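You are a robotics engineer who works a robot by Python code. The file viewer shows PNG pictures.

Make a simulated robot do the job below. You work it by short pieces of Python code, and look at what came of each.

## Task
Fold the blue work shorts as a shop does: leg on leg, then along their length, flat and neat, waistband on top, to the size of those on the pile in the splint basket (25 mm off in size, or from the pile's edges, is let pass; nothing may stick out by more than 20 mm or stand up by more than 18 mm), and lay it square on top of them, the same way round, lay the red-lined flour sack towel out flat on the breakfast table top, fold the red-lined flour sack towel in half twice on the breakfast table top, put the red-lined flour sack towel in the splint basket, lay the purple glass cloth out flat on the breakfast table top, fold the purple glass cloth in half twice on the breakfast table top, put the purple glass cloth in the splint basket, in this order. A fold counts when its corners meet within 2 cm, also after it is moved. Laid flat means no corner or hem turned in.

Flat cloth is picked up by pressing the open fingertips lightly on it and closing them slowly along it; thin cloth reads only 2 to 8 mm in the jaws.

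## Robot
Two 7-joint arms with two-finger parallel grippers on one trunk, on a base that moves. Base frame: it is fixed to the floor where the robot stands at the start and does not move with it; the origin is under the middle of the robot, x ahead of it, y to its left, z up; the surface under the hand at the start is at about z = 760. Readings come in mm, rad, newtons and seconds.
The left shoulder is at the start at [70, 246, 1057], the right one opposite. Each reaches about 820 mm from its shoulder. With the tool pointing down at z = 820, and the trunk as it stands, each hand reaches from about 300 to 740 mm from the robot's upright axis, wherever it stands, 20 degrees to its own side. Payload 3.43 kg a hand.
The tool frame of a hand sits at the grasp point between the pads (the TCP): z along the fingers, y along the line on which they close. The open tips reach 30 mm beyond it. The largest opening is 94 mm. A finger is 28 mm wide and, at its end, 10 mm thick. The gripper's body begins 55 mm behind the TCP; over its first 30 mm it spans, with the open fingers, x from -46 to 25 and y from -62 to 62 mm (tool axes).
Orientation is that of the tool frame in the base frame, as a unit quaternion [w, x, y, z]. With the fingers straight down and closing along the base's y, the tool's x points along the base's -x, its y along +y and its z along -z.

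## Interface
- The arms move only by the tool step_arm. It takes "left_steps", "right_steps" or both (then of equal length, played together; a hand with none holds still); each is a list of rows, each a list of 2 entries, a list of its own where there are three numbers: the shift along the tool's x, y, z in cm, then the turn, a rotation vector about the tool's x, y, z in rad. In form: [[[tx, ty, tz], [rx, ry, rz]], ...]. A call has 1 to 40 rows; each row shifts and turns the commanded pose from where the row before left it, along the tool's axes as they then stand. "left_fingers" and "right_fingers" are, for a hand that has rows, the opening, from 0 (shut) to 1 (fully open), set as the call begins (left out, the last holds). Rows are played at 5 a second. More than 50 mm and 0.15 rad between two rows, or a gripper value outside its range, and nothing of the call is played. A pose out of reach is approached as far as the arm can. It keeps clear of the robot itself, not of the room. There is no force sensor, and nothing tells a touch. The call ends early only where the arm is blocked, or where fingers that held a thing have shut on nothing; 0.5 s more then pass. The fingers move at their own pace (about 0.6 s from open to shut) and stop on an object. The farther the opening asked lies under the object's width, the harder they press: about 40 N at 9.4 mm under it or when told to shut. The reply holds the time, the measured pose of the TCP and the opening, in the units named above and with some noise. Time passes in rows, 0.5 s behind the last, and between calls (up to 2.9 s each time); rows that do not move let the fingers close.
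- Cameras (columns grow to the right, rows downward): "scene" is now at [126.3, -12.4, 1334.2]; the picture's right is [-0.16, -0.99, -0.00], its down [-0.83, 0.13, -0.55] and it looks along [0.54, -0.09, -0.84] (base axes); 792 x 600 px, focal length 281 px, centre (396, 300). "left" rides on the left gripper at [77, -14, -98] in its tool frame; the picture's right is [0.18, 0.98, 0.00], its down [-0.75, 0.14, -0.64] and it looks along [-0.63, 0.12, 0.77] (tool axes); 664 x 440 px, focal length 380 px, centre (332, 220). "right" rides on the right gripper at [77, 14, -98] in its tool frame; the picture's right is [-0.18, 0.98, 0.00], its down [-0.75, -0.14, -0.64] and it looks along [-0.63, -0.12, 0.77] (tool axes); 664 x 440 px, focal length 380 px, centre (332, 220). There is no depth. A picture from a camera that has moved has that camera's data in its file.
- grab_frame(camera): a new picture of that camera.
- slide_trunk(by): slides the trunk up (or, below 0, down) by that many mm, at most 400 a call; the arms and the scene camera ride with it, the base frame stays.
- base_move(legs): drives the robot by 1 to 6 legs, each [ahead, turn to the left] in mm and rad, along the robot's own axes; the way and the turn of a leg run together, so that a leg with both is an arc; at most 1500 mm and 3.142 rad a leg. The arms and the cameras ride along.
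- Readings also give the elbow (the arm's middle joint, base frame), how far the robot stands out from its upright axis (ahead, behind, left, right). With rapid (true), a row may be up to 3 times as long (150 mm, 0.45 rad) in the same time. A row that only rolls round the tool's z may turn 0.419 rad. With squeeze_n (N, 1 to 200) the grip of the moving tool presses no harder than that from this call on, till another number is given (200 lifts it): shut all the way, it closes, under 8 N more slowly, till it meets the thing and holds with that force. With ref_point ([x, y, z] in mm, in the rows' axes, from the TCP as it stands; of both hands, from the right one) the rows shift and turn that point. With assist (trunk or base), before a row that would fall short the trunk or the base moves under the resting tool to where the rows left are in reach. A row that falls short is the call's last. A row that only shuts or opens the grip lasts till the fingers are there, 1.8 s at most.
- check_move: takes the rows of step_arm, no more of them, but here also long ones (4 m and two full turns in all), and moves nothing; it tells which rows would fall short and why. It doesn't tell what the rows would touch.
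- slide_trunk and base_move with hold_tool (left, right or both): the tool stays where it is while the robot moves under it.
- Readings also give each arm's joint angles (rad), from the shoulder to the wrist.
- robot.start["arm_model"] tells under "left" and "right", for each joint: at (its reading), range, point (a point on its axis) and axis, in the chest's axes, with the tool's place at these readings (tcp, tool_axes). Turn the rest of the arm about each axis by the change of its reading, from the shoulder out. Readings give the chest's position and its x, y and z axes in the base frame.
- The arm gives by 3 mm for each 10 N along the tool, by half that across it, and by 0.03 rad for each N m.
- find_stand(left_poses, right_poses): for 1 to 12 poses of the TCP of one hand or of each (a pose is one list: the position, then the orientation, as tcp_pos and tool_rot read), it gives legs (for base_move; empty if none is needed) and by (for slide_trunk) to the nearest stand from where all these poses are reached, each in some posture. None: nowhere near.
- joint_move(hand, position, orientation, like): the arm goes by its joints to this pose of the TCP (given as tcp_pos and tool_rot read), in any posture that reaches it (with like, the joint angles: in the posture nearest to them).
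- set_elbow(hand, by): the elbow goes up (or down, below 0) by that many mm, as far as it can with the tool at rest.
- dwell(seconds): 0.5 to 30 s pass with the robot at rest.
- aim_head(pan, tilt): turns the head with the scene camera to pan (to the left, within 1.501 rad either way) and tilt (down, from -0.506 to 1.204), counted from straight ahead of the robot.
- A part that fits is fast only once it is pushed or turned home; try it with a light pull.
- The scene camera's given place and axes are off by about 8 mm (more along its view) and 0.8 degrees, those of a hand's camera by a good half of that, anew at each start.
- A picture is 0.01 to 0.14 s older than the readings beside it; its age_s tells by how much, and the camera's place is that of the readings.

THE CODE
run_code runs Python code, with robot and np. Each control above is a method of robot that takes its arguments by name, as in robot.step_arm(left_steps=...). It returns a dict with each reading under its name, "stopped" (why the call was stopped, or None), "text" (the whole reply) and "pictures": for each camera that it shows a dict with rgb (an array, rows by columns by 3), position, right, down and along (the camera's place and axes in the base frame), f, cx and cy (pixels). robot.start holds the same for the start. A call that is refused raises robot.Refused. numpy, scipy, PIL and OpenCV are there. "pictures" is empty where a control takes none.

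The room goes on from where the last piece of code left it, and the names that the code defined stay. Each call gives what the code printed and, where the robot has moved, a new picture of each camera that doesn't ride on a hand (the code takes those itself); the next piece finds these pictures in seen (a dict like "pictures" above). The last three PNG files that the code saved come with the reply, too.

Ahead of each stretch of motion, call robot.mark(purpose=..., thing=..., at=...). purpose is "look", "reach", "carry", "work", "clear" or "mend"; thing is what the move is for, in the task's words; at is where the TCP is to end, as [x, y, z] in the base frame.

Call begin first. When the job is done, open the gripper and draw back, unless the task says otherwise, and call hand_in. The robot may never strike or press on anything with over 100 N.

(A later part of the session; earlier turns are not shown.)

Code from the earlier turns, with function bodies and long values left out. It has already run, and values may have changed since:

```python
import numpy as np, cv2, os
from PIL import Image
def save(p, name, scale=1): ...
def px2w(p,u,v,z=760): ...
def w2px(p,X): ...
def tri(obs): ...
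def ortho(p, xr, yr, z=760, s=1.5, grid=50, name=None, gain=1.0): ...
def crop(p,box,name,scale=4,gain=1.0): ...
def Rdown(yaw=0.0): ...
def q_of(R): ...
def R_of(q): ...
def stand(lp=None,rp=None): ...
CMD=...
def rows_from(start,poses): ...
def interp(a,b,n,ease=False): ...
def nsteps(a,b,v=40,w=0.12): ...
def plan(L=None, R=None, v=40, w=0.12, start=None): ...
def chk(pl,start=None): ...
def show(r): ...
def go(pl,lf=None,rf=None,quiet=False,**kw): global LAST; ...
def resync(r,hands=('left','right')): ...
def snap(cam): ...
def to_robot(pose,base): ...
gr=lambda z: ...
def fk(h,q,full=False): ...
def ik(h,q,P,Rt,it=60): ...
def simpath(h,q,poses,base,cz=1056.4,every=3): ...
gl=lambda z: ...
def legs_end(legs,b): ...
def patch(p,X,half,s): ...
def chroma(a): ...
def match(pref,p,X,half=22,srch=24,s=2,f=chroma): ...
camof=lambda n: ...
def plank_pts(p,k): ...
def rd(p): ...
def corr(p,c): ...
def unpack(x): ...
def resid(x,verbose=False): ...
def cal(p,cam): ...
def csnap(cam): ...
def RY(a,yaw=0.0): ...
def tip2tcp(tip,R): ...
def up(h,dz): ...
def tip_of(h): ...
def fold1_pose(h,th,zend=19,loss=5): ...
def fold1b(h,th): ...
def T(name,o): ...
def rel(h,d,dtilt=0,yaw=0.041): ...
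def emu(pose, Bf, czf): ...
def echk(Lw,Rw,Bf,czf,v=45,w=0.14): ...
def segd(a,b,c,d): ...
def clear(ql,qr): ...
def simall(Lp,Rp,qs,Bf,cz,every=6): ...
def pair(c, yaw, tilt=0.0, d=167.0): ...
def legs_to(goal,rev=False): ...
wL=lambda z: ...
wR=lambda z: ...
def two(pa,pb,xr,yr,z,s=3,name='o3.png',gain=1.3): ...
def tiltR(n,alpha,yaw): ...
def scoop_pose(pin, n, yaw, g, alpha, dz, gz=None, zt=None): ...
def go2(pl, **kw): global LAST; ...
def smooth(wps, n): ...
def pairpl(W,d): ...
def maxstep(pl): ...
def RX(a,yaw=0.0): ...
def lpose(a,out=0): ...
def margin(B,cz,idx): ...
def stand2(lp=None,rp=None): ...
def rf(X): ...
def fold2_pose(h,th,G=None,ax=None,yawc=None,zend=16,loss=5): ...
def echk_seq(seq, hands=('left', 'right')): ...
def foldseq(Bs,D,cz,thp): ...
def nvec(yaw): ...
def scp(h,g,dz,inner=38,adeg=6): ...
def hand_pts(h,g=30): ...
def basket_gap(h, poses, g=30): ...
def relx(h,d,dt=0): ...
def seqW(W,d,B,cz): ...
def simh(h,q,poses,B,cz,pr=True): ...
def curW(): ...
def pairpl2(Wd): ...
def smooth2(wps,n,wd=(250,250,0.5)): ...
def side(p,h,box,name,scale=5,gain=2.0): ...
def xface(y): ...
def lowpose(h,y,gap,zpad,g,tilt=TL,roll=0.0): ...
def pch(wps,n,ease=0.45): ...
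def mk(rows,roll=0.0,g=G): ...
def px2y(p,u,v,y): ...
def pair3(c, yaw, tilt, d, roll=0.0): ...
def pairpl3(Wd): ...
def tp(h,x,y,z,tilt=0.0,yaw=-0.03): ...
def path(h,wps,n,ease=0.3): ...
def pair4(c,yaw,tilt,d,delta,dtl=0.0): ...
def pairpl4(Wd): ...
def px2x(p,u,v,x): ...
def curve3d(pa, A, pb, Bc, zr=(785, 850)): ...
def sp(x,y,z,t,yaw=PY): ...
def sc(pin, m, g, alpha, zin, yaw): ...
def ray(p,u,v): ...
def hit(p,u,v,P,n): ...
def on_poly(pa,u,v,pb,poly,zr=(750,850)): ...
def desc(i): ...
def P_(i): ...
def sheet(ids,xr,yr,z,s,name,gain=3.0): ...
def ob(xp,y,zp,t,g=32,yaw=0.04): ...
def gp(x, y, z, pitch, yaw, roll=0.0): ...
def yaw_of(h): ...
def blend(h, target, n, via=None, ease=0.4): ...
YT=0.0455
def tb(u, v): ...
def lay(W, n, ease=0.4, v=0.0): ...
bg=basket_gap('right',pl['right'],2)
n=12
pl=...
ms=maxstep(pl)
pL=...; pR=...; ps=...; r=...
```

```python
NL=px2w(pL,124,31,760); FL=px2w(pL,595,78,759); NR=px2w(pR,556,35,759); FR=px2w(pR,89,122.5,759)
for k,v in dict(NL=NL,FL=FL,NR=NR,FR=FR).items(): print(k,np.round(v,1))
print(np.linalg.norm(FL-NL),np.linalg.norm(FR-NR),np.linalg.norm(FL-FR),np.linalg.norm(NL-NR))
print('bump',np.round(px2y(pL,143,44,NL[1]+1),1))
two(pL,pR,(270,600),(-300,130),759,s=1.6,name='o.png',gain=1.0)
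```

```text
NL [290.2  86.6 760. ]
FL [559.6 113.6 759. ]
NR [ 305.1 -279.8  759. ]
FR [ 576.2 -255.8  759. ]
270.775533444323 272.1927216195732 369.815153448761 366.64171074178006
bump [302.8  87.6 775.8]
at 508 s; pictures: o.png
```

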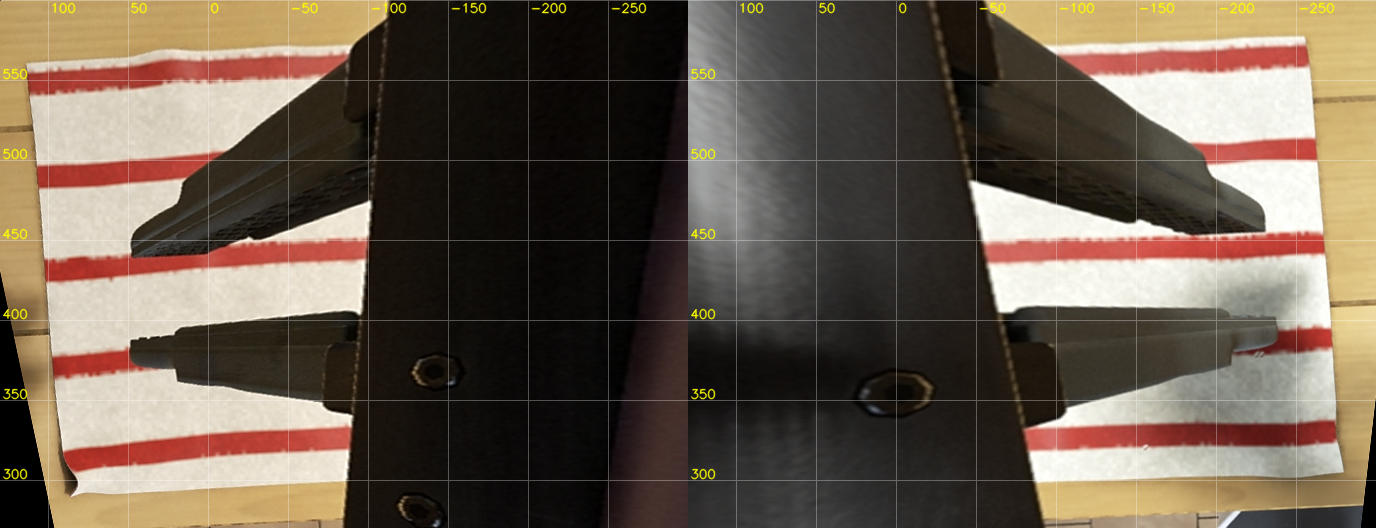

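```python
crop(pL,(105,10,215,110),'L.png',9,1.0)
fr=[np.asarray(csnap('scene')['rgb']).astype(float) for _ in range(4)]
pa=dict(ps); pa['rgb']=np.mean(fr,0); crop(pa,(330,385,370,415),'S.png',24,1.2)
print(np.round(pL['position']),np.round(ps['position']))
for z in (762,766,770,774,778):
    X=px2w(pL,143,44,z); print(z,np.round(X,1),np.round(w2px(ps,X)[0],1))
print(np.round(w2px(ps,NL)[0],1))
```

```text
[356. 158. 975.] [  40.  -63. 1456.]
762 [299.1  82.7 762. ] [342.6 405.6]
766 [300.2  84.1 766. ] [341.8 404.5]
770 [301.3  85.5 770. ] [341.1 403.4]
774 [302.3  86.9 774. ] [340.3 402.4]
778 [303.4  88.3 778. ] [339.6 401.3]
[340.6 409.4]
at 508 s; pictures: L.png, S.png
```

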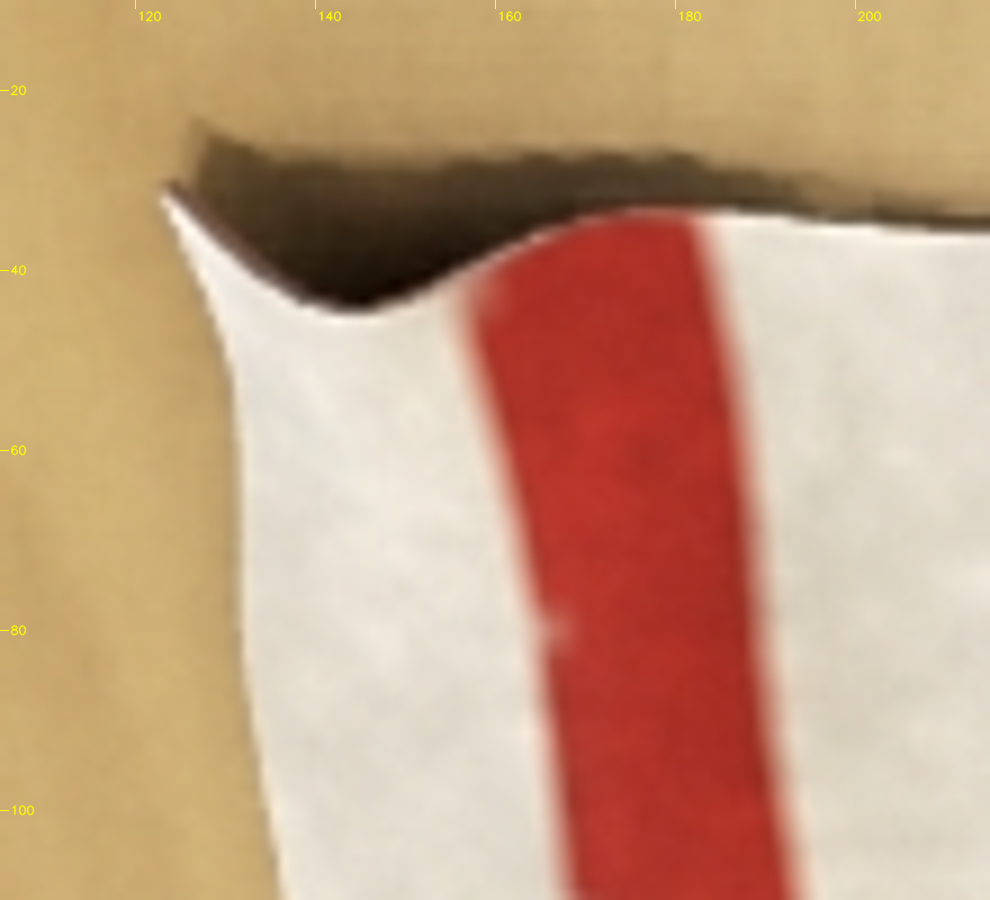

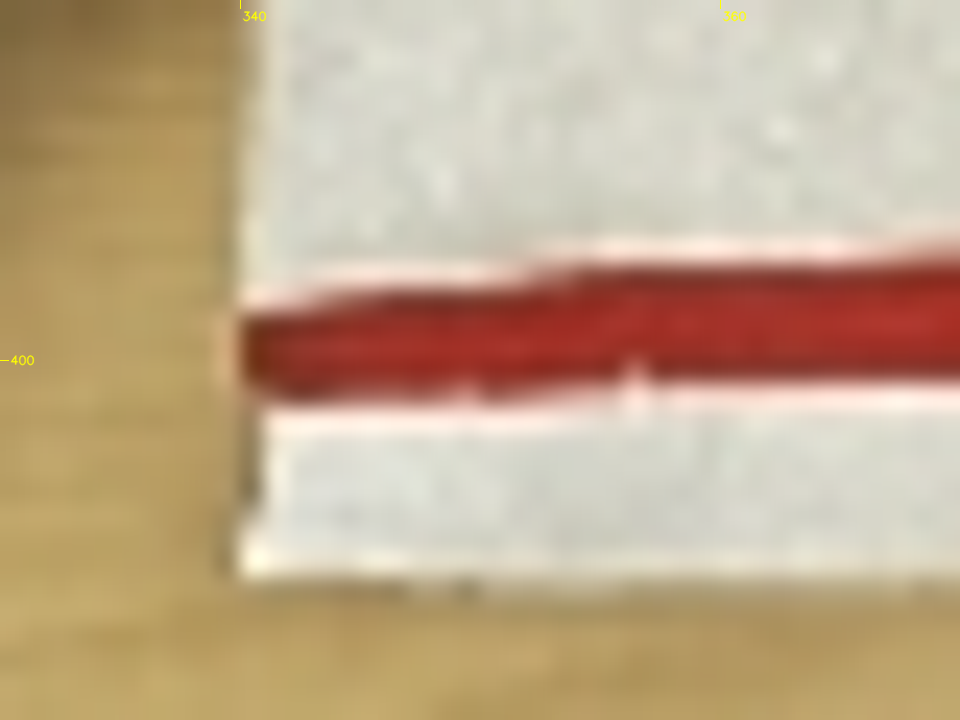

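```python
ex=np.array([np.cos(YT),np.sin(YT)]); ey=np.array([-np.sin(YT),np.cos(YT)])
DEP=19.; g0=27; al=0.02
sdL=(NL-FL)[:2]/np.linalg.norm((NL-FL)[:2]); sdR=(NR-FR)[:2]/np.linalg.norm((NR-FR)[:2])
pinL=FL[:2]+DEP*sdL-15*ey; pinR=FR[:2]+DEP*sdR+15*ey
YL=YT+1.5*np.pi; YR=YT+0.5*np.pi
def down(h,P,n,hz=16):
    t1=P[0]+P[1].apply([0,0,30.]); t0=tip_of(h)
    mid=t0+(t1-t0)*0.62; 
    return blend(h,P,n,[(0.42,mid[0],mid[1],(t0[2]+t1[2])/2+12,0.7),(0.72,t1[0],t1[1],t1[2]+hz,1.0)],ease=0.55)
PL=sc(pinL,-ex,g0,al,760.0,YL); PR=sc(pinR,-ex,g0,al,760.0,YR)
n=12
pl={'left':down('left',PL,n),'right':down('right',PR,n)}
print([np.round(p[0]+p[1].apply([0,0,30])).tolist() for p in pl['left']])
ms=maxstep(pl); print(ms,basket_gap('right',pl['right'],30)); r=chk(pl)
if 'every row' in r['text'] and max(ms['right'][1],ms['left'][1])<0.149:
    robot.mark(purpose='reach',thing='red-lined flour sack towel',at=[*map(float,np.round(PR[0]))])
    r=go2(pl)
    pR=csnap('right'); pL=csnap('left'); crop(pL,(220,60,460,260),'L.png',4,1.3); crop(pR,(200,60,440,260),'R.png',4,1.3)
```

```text
[[403.0, 79.0, 843.0], [420.0, 81.0, 839.0], [440.0, 83.0, 834.0], [463.0, 86.0, 826.0], [486.0, 89.0, 817.0], [513.0, 92.0, 805.0], [541.0, 96.0, 789.0], [555.0, 97.0, 776.0], [555.0, 97.0, 769.0], [555.0, 97.0, 764.0], [555.0, 97.0, 761.0], [555.0, 97.0, 760.0]]
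{'left': (np.float64(33.0), np.float64(0.021)), 'right': (np.float64(33.1), np.float64(0.021))} (np.float64(82.8), np.float64(759.3))
every row is in reach
t 510.4 stopped None base [-87.4, -62.1, 0.028] chest z 1153
 left [555.4  96.7 791.9] err [-0.1 -0.7  2.2] rot err 0.002 w 29.2 j [1.24 0.13 1.7  0.57 0.83 1.63 1.55] elbow [252.0, 205.0, 1063.0]
 right [ 570.3 -241.6  790.8] err [-0.4  0.3  1.1] rot err 0.004 w 28.9 j [ 1.45  0.21  1.04  0.61 -0.76 -1.39 -0.85] elbow [275.0, -331.0, 1103.0]
at 510 s; pictures: scene, L.png, R.png
```

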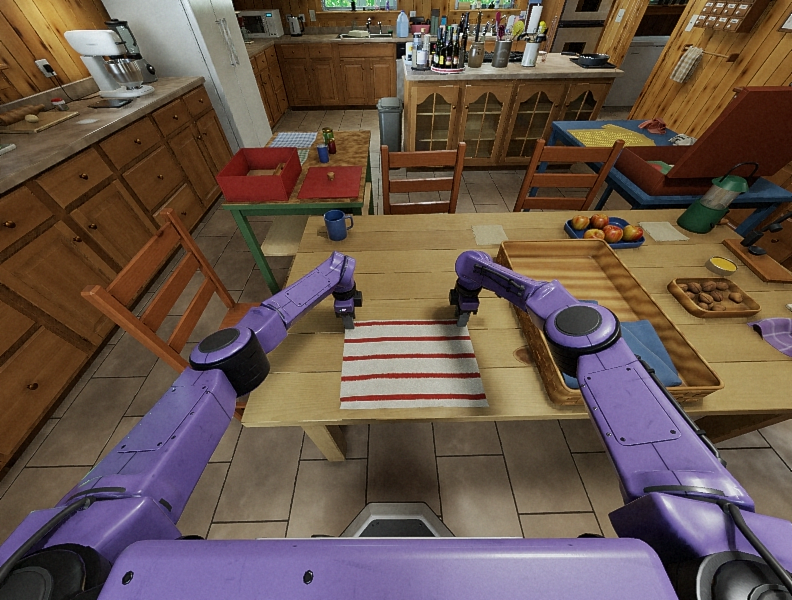

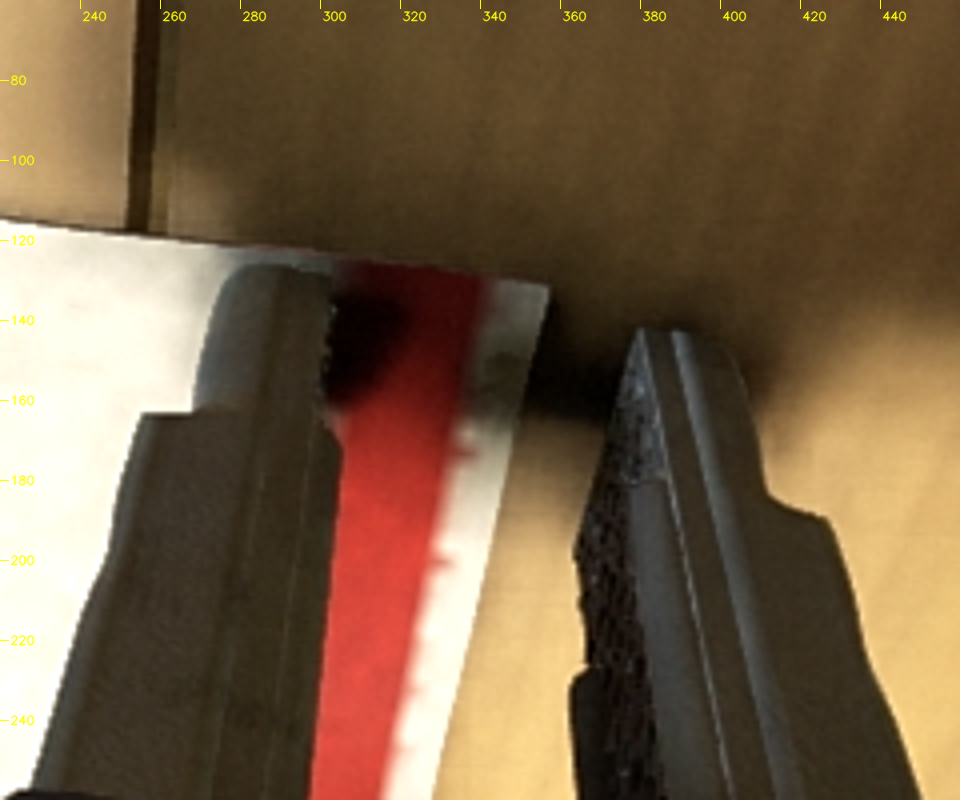

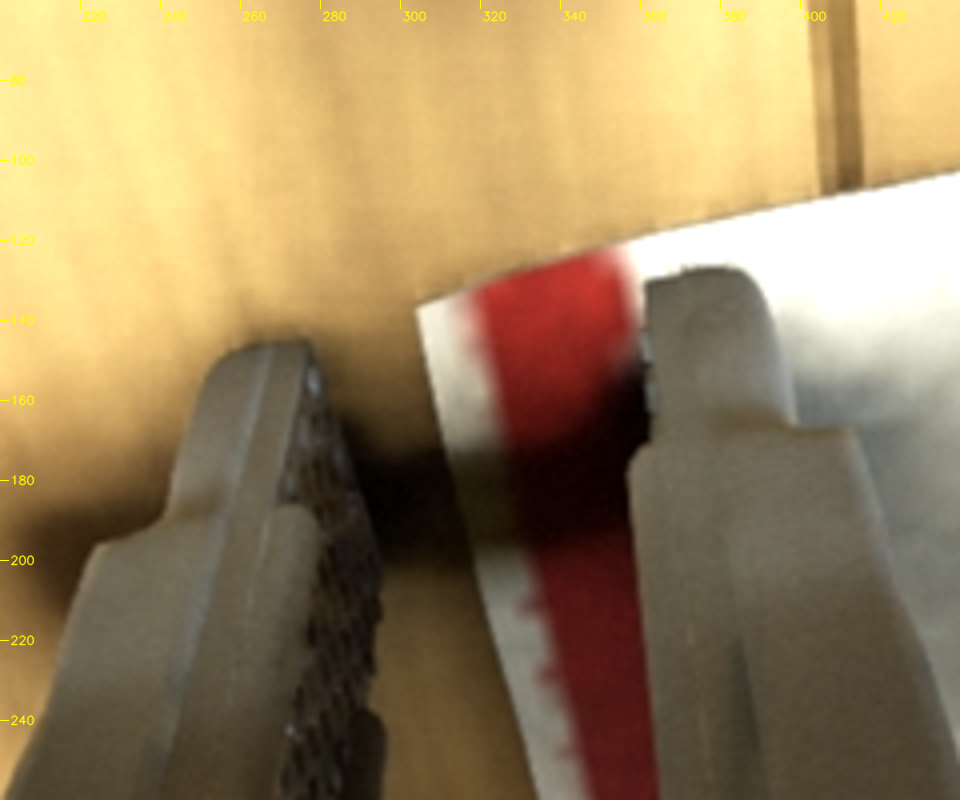

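```python
pinL2=pinL-ex*1.0; pinR2=pinR-ex*1.0
gs=(22,16,10.5,5,2,2)
pl={'left':[sc(pinL2,-ex,g,al,760.0,YL) for g in gs],'right':[sc(pinR2,-ex,g,al,759.0,YR) for g in gs]}
r=go2(pl,lf=0,rf=0,squeeze_n=22)
pR=csnap('right'); pL=csnap('left'); crop(pL,(220,60,460,260),'L.png',4,1.3); crop(pR,(200,60,440,260),'R.png',4,1.3)
```

```text
t 511.8 stopped None base [-87.4, -62.1, 0.028] chest z 1152
 left [542.5  95.9 792.3] err [ 0.5 -0.8  2.3] rot err 0.005 w 0.0 j [1.23 0.22 1.7  0.75 0.82 1.65 1.63] elbow [248.0, 230.0, 1059.0]
 right [ 558.  -242.2  791.2] err [0.8 0.3 2.2] rot err 0.004 w 0.0 j [ 1.49  0.28  1.01  0.76 -0.79 -1.35 -0.8 ] elbow [274.0, -350.0, 1115.0]
at 512 s; pictures: scene, L.png, R.png
```

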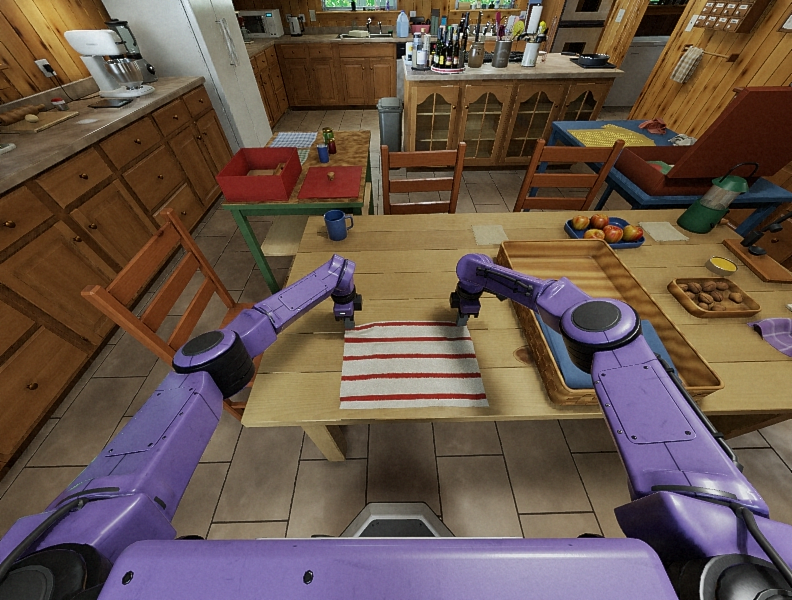

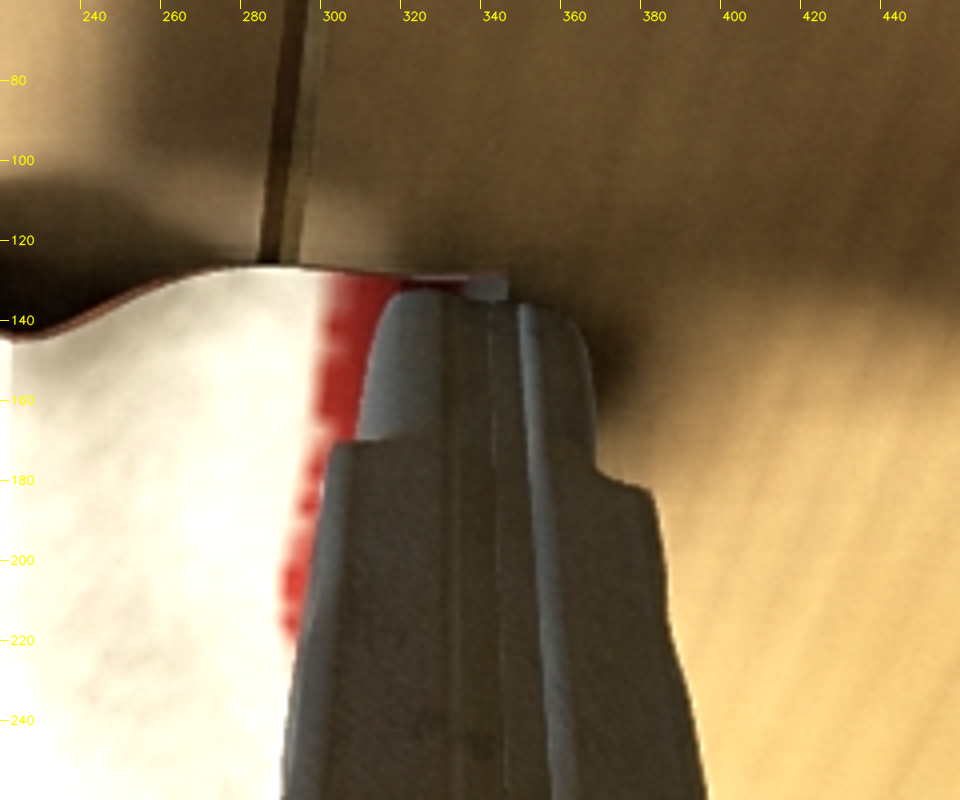

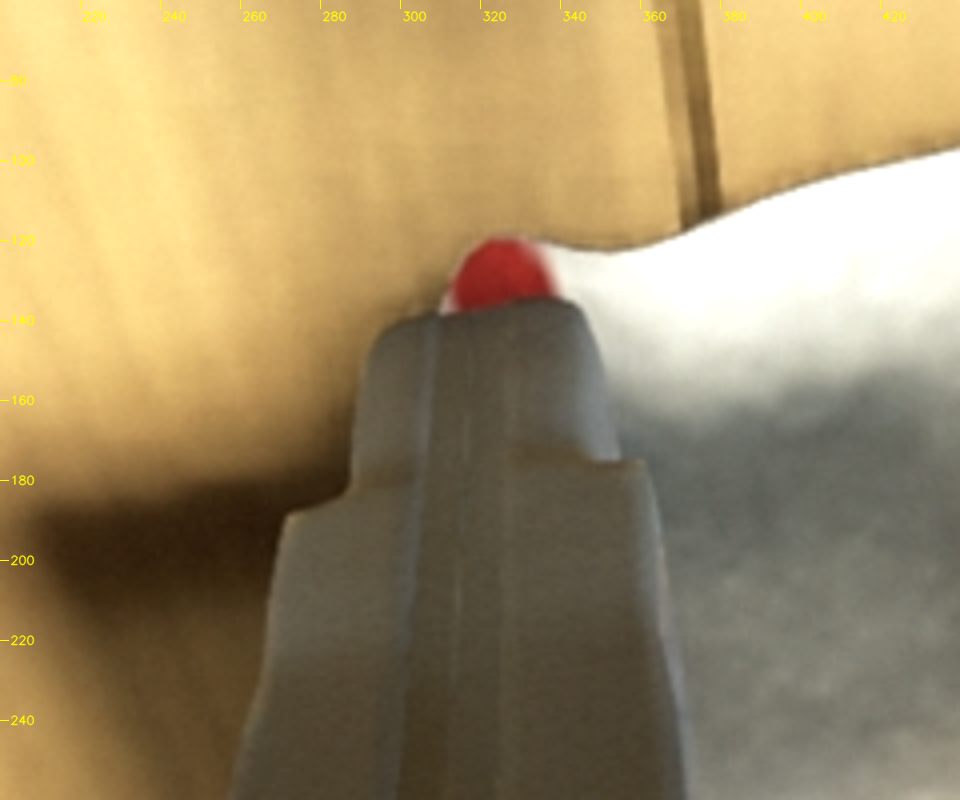

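```python
def tips(h,pts,R=None):
    R=R or CMD[h][1]; return [tip2tcp(p,R) for p in pts]
tl=tip_of('left'); tr=tip_of('right'); e3=np.array([*ex,0.]); z3=np.array([0,0,1.])
pl={'left':tips('left',[tl+e3*6+z3*0.6,tl+e3*13+z3*0.8,tl+e3*17+z3*1.2,tl+e3*17+z3*9]),'right':tips('right',[tr+e3*5+z3*0.6,tr+e3*10+z3*0.8,tr+e3*13+z3*1.2,tr+e3*13+z3*9])}
robot.mark(purpose='mend',thing='red-lined flour sack towel',at=[*map(float,np.round(PR[0]))])
r=go2(pl)
pl={'left':tips('left',[tl+e3*15+z3*16,tl+e3*11+z3*18,tl+e3*9+z3*17]),'right':tips('right',[tr+e3*12+z3*16,tr+e3*10+z3*18,tr+e3*9+z3*17])}
r=go2(pl,lf=37/94,rf=37/94,squeeze_n=200)
pR=csnap('right'); pL=csnap('left'); crop(pL,(180,20,460,240),'L.png',4,1.3); crop(pR,(200,20,480,240),'R.png',4,1.3)
```

```text
t 513.4 stopped None base [-87.4, -62.1, 0.028] chest z 1152
 left [559.3  96.6 798.8] err [ 0.3 -0.9 -0.2] rot err 0.001 w 0.0 j [1.26 0.12 1.7  0.56 0.84 1.64 1.54] elbow [254.0, 203.0, 1067.0]
 right [ 570.5 -242.   797.6] err [ 0.3 -0.1 -0.4] rot err 0.004 w 0.0 j [ 1.47  0.22  1.03  0.64 -0.75 -1.4  -0.84] elbow [275.0, -334.0, 1109.0]
t 514.4 stopped None base [-87.4, -62.1, 0.028] chest z 1152
 left [551.4  96.8 807.4] err [ 0.4 -0.3  0.4] rot err 0.002 w 37.1 j [1.26 0.19 1.69 0.7  0.83 1.67 1.59] elbow [252.0, 224.0, 1068.0]
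 right [ 566.8 -242.1  805.5] err [ 0.6 -0.  -0.5] rot err 0.004 w 37.1 j [ 1.49  0.27  1.07  0.72 -0.8  -1.42 -0.79] elbow [275.0, -346.0, 1115.0]
at 514 s; pictures: scene, L.png, R.png
```

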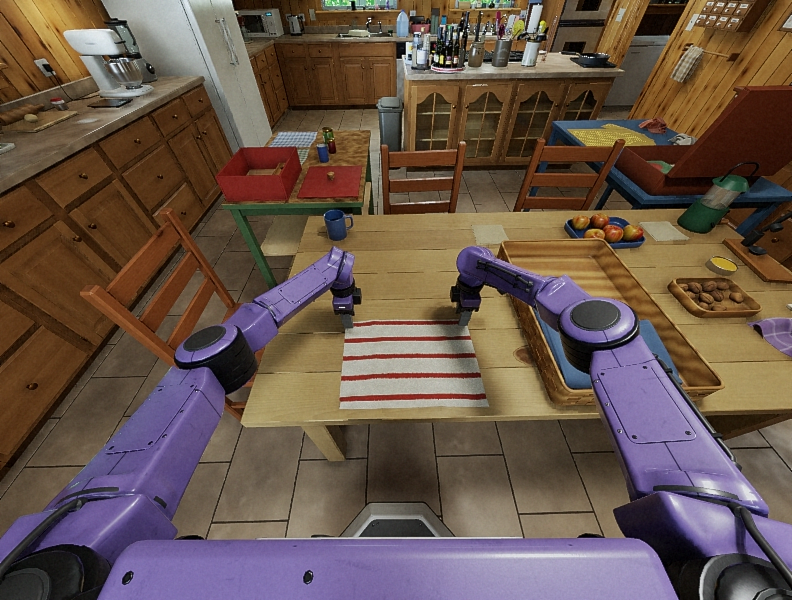

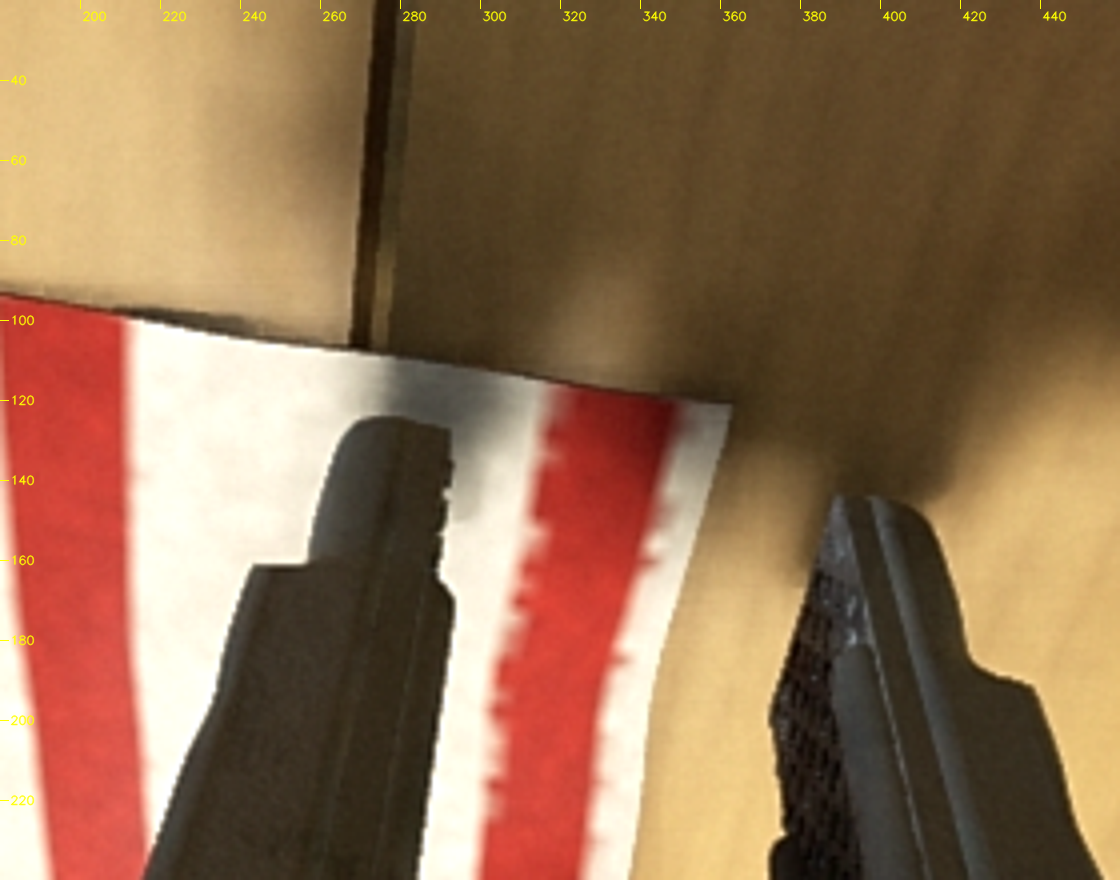

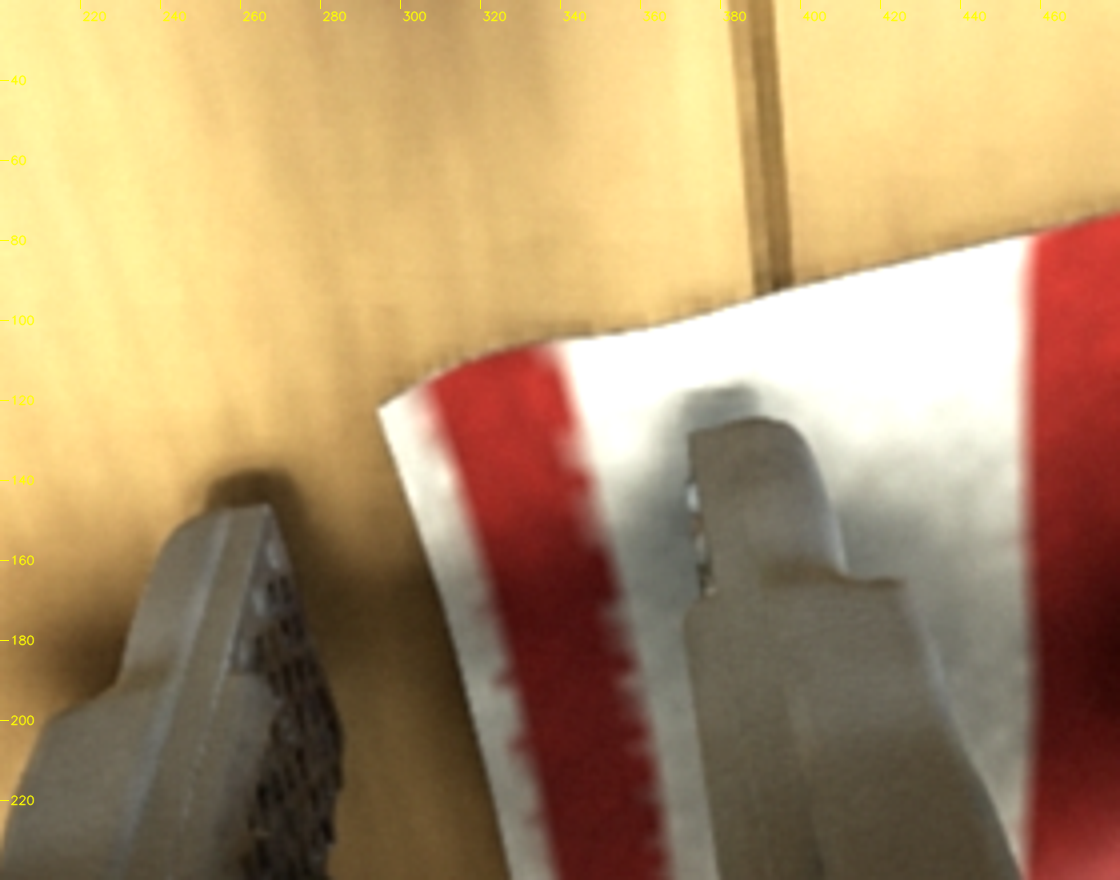

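```python
FL=px2w(pL,363,121,759); FR=px2w(pR,294.5,122,759); print(np.round(FL,1),np.round(FR,1))
g0=33; DEP=37.5
pinL=FL[:2]+DEP*sdL-15.5*ey; pinR=FR[:2]+DEP*sdR+16.5*ey
zL,zR=759.4,758.5
pl={'left':[sc(pinL,-ex,g0,0,z,YL) for z in (772,765,761,zL)],'right':[sc(pinR,-ex,g0,0,z,YR) for z in (771,764,760,zR)]}
print(maxstep(pl))
r=go2(pl,lf=g0/94,rf=g0/94)
pR=csnap('right'); pL=csnap('left'); crop(pL,(220,60,460,260),'L0.png',2,1.3); crop(pR,(200,60,440,260),'R0.png',2,1.3)
gs=(26,20.5,15,9.5,4,2,2)
pl={'left':[sc(pinL,-ex,g,0,zL,YL) for g in gs],'right':[sc(pinR,-ex,g,0,zR,YR) for g in gs]}
r=go2(pl,lf=0,rf=0,squeeze_n=22)
pR=csnap('right'); pL=csnap('left'); crop(pL,(220,60,460,260),'L.png',2,1.3); crop(pR,(200,60,440,260),'R.png',2,1.3)
def grid(names,cols,out):
    ims=[np.array(Image.open(n_)) for n_ in names]
    Image.fromarray(np.vstack([np.hstack(ims[k:k+cols]) for k in range(0,len(ims),cols)])).save(out)
    for n_ in names: os.remove(n_)
grid(['L0.png','R0.png','L.png','R.png'],2,'G.png')
```

```text
[559.1 111.2 759. ] [ 576.7 -255.8  759. ]
{'left': (np.float64(13.7), np.float64(0.02)), 'right': (np.float64(12.2), np.float64(0.02))}
t 515.5 stopped None base [-87.4, -62.1, 0.028] chest z 1152
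 left [538.9  91.8 792.2] err [-0.1 -0.9  2.8] rot err 0.003 w 33.0 j [1.22 0.24 1.69 0.8  0.81 1.63 1.68] elbow [247.0, 237.0, 1058.0]
 right [ 554.9 -241.4  791.1] err [-0.2  0.4  2.6] rot err 0.004 w 33.0 j [ 1.5   0.31  1.04  0.83 -0.85 -1.32 -0.76] elbow [272.0, -359.0, 1117.0]
t 518.3 stopped None base [-87.4, -62.1, 0.028] chest z 1153
 left [523.3  90.9 792.3] err [-0.2 -1.1  2.9] rot err 0.006 w 2.4 j [1.19 0.31 1.73 0.95 0.75 1.66 1.73] elbow [240.0, 257.0, 1051.0]
 right [ 539.7 -242.1  791.1] err [0.1 0.4 2.6] rot err 0.004 w 2.4 j [ 1.54  0.37  1.01  0.97 -0.89 -1.28 -0.71] elbow [270.0, -376.0, 1128.0]
at 518 s; pictures: scene, G.png
```

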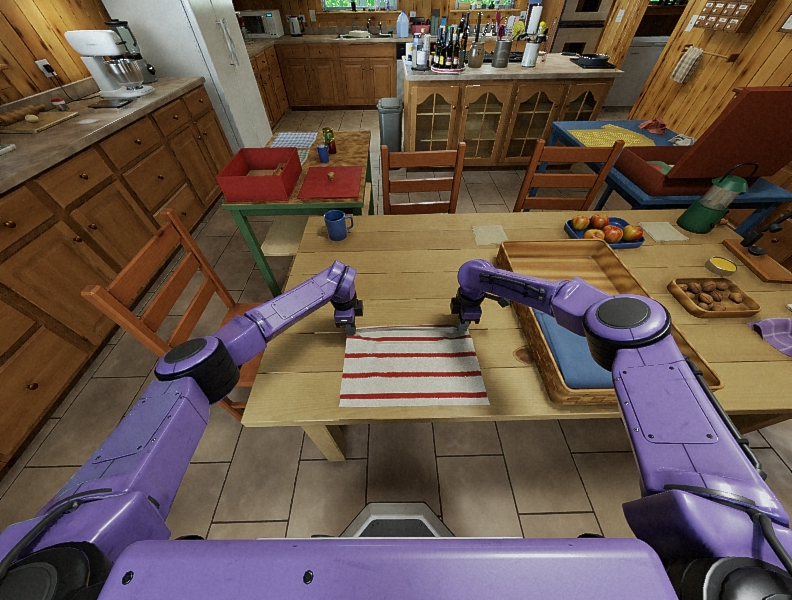

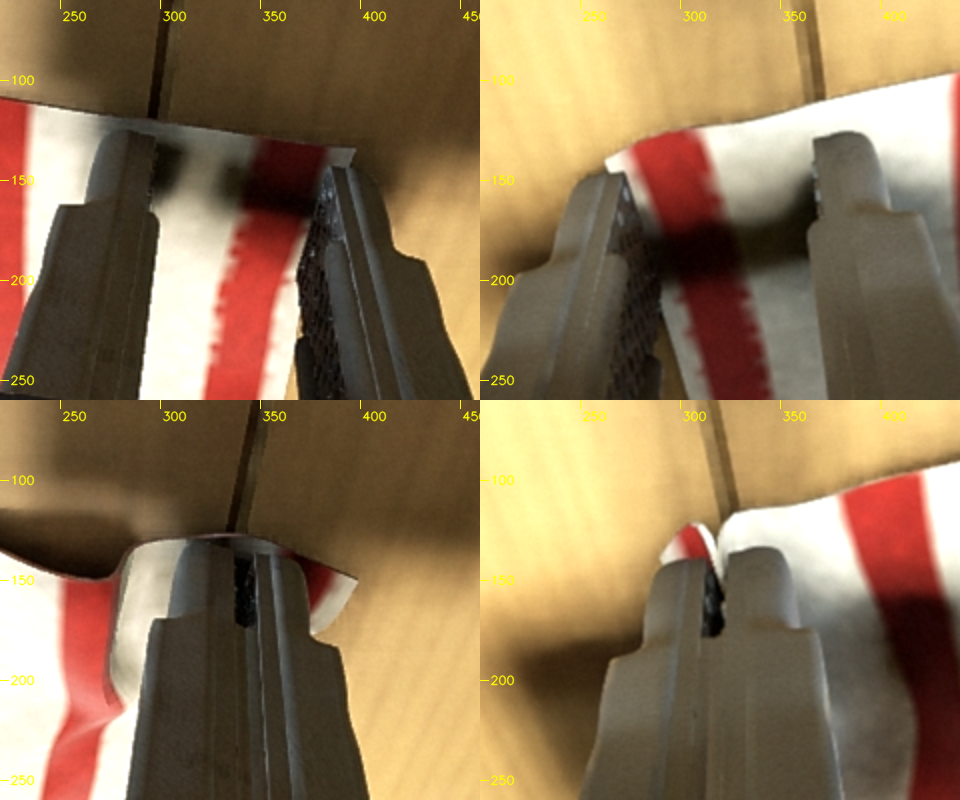

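```python
tl=tip_of('left'); tr=tip_of('right')
W=pch([(0,0,0,0),(1,-2,14,-0.03),(3,-22,48,-0.12)],5,0.3)
pl={'left':[tp('left',*(tl+e3*w[0]+z3*w[1]),w[2],YT) for w in W],'right':[tp('right',*(tr+e3*w[0]+z3*w[1]),w[2],YT) for w in W]}
robot.mark(purpose='work',thing='red-lined flour sack towel',at=[335,-265,802])
r=go2(pl)
pR=csnap('right'); pL=csnap('left'); ps=csnap('scene'); save(pR,'R.png',1.5); save(pL,'L.png',1.5); crop(ps,(325,300,500,415),'S.png',6,1.2)
```

```text
t 519.8 stopped None base [-87.4, -62.1, 0.028] chest z 1153
 left [498.1  90.3 837. ] err [ 0.1 -0.5 -0.2] rot err 0.009 w 2.0 j [1.21 0.5  1.73 1.35 0.67 1.69 1.92] elbow [225.0, 310.0, 1064.0]
 right [ 514.4 -243.4  836. ] err [ 0.3  0.3 -0.3] rot err 0.005 w 2.0 j [ 1.73  0.55  0.94  1.37 -1.08 -1.15 -0.52] elbow [252.0, -425.0, 1177.0]
at 520 s; pictures: scene, R.png, L.png, S.png
```

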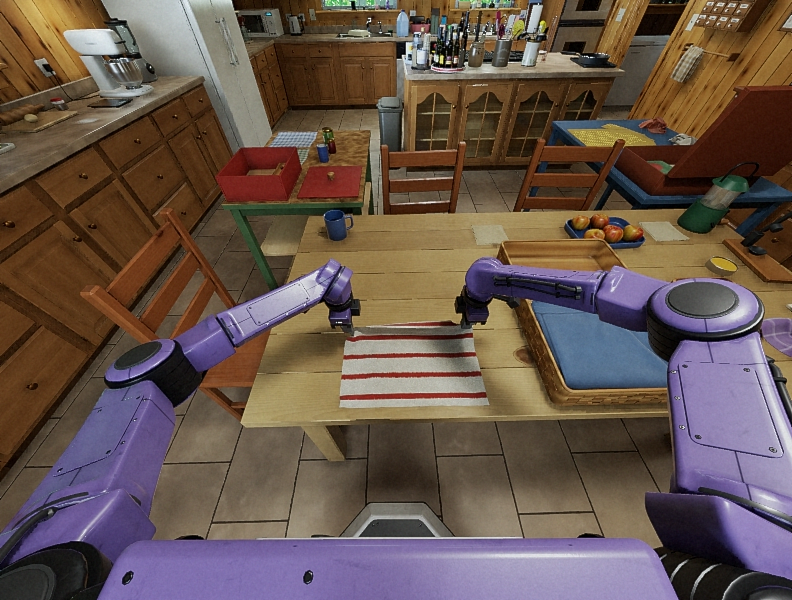

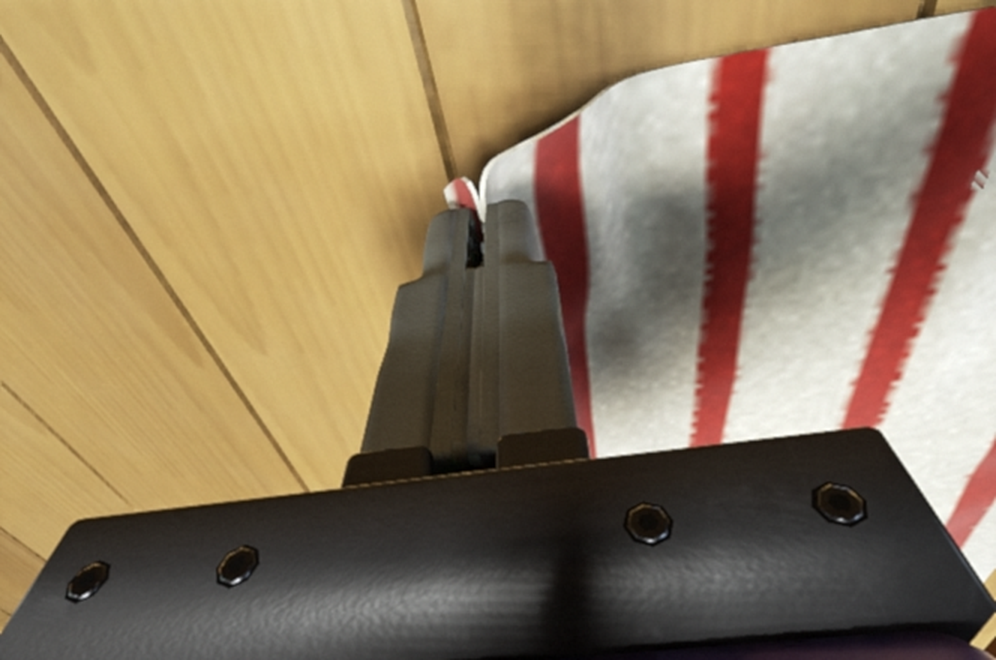

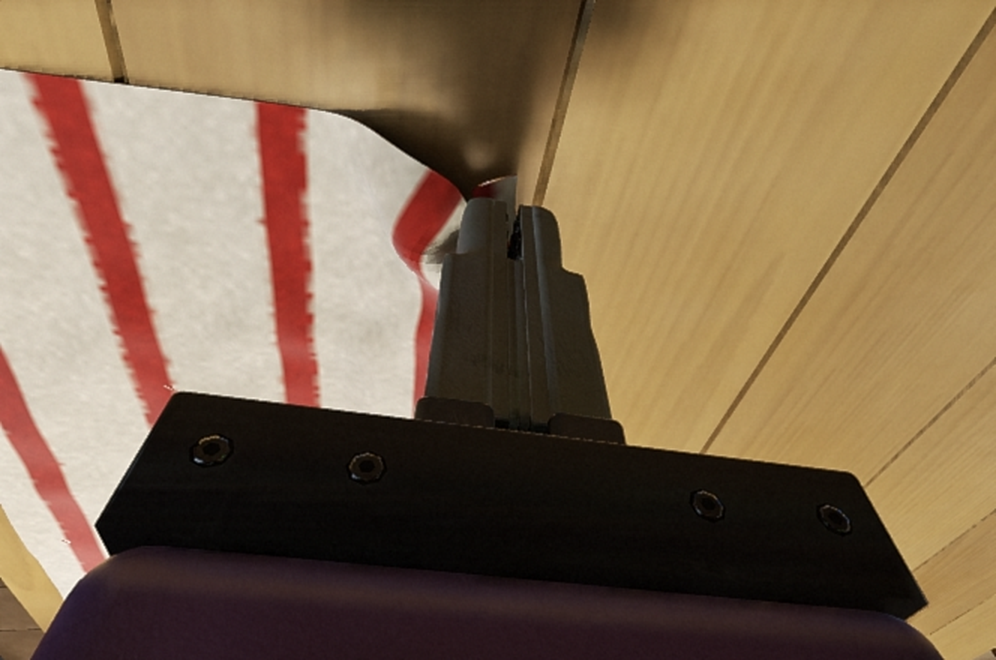

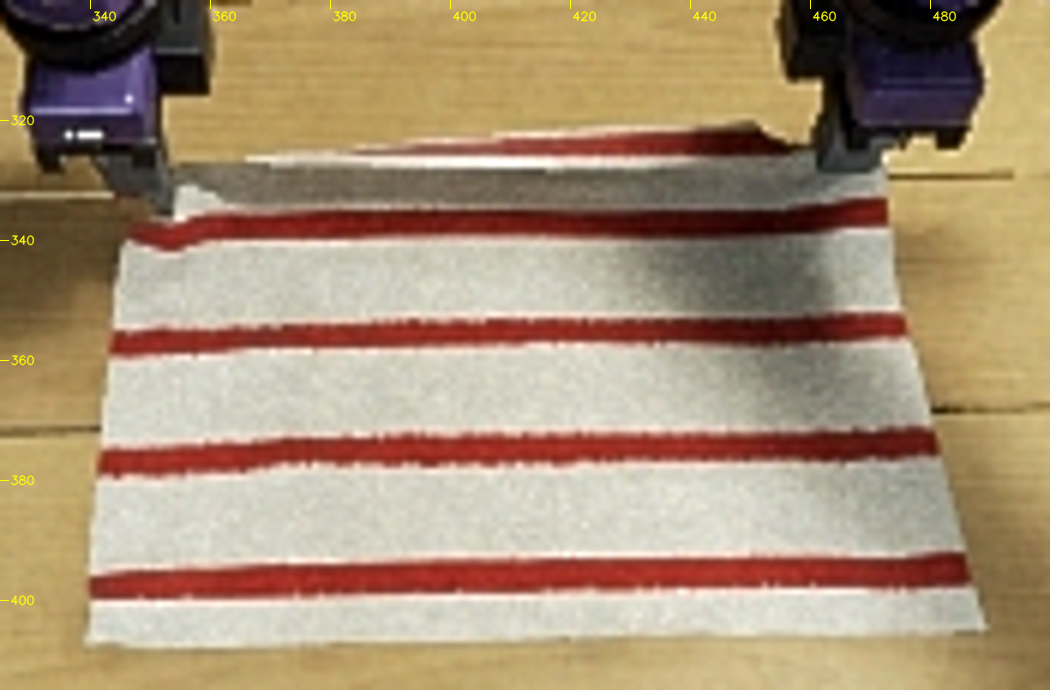

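```python
def uv_of(p):
    d=np.asarray(p[:2])-tb(0,0); return np.array([d@ex,d@ey])
tl=tip_of('left'); tr=tip_of('right'); ul=uv_of(tl); ur=uv_of(tr); print(ul,ur,uv_of(NL),uv_of(NR),uv_of(FL),uv_of(FR))
def arc(h,W,n,ease=0.35,yaw=YT):
    return [tp(h,*tb(w[0],w[1]),w[2],w[3],yaw) for w in pch(W,n,ease)]
vL=uv_of(NL)[1]-17.5; vR=uv_of(NR)[1]+16.5
n=12
pl={'left':arc('left',[(0,*ul,tl[2],-0.12),(3.2,172,ul[1]-4,846,-0.28),(6.8,112,vL+3,822,-0.45),(10,78,vL,784,-0.55)],n),
    'right':arc('right',[(0,*ur,tr[2],-0.12),(3.2,170,ur[1]-4,846,-0.28),(6.8,110,vR+3,822,-0.45),(10,74,vR,784,-0.55)],n)}
print(vL-vR,ul[1]-ur[1])
ms=maxstep(pl); print(ms,basket_gap('right',pl['right'],30)); r=chk(pl)
if 'every row' in r['text']:
    r=go2(pl)
    pR=csnap('right'); pL=csnap('left'); ps=csnap('scene'); save(pR,'R.png',1.5); save(pL,'L.png',1.5); ortho(ps,(240,500),(-340,140),z=762,s=2.5,name='o.png',gain=1.1)
```

```text
[235.74223552 180.44736814] [ 236.62877884 -154.44785078] [ 24.42450742 185.65009417] [  22.64487686 -180.98593375] [294.18661926 197.98896711] [ 295.09492931 -169.35487579]
332.63602792241454 334.89521891755044
{'left': (np.float64(20.3), np.float64(0.05)), 'right': (np.float64(20.7), np.float64(0.05))} (np.float64(78.2), np.float64(772.0))
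every row is in reach
t 522.9 stopped None base [-87.4, -62.1, 0.028] chest z 1152
 left [328.2  69.7 809.8] err [-0.7 -1.1  0.2] rot err 0.007 w 2.0 j [ 1.03  0.82  1.49  2.21 -0.07  1.66  2.64] elbow [157.0, 387.0, 1038.0]
 right [ 339.7 -261.5  809.8] err [-0.3  0.2  0.2] rot err 0.002 w 2.0 j [ 1.81  0.98  0.66  2.3  -2.35 -1.13  0.51] elbow [173.0, -527.0, 1172.0]
at 523 s; pictures: scene, R.png, L.png, o.png
```

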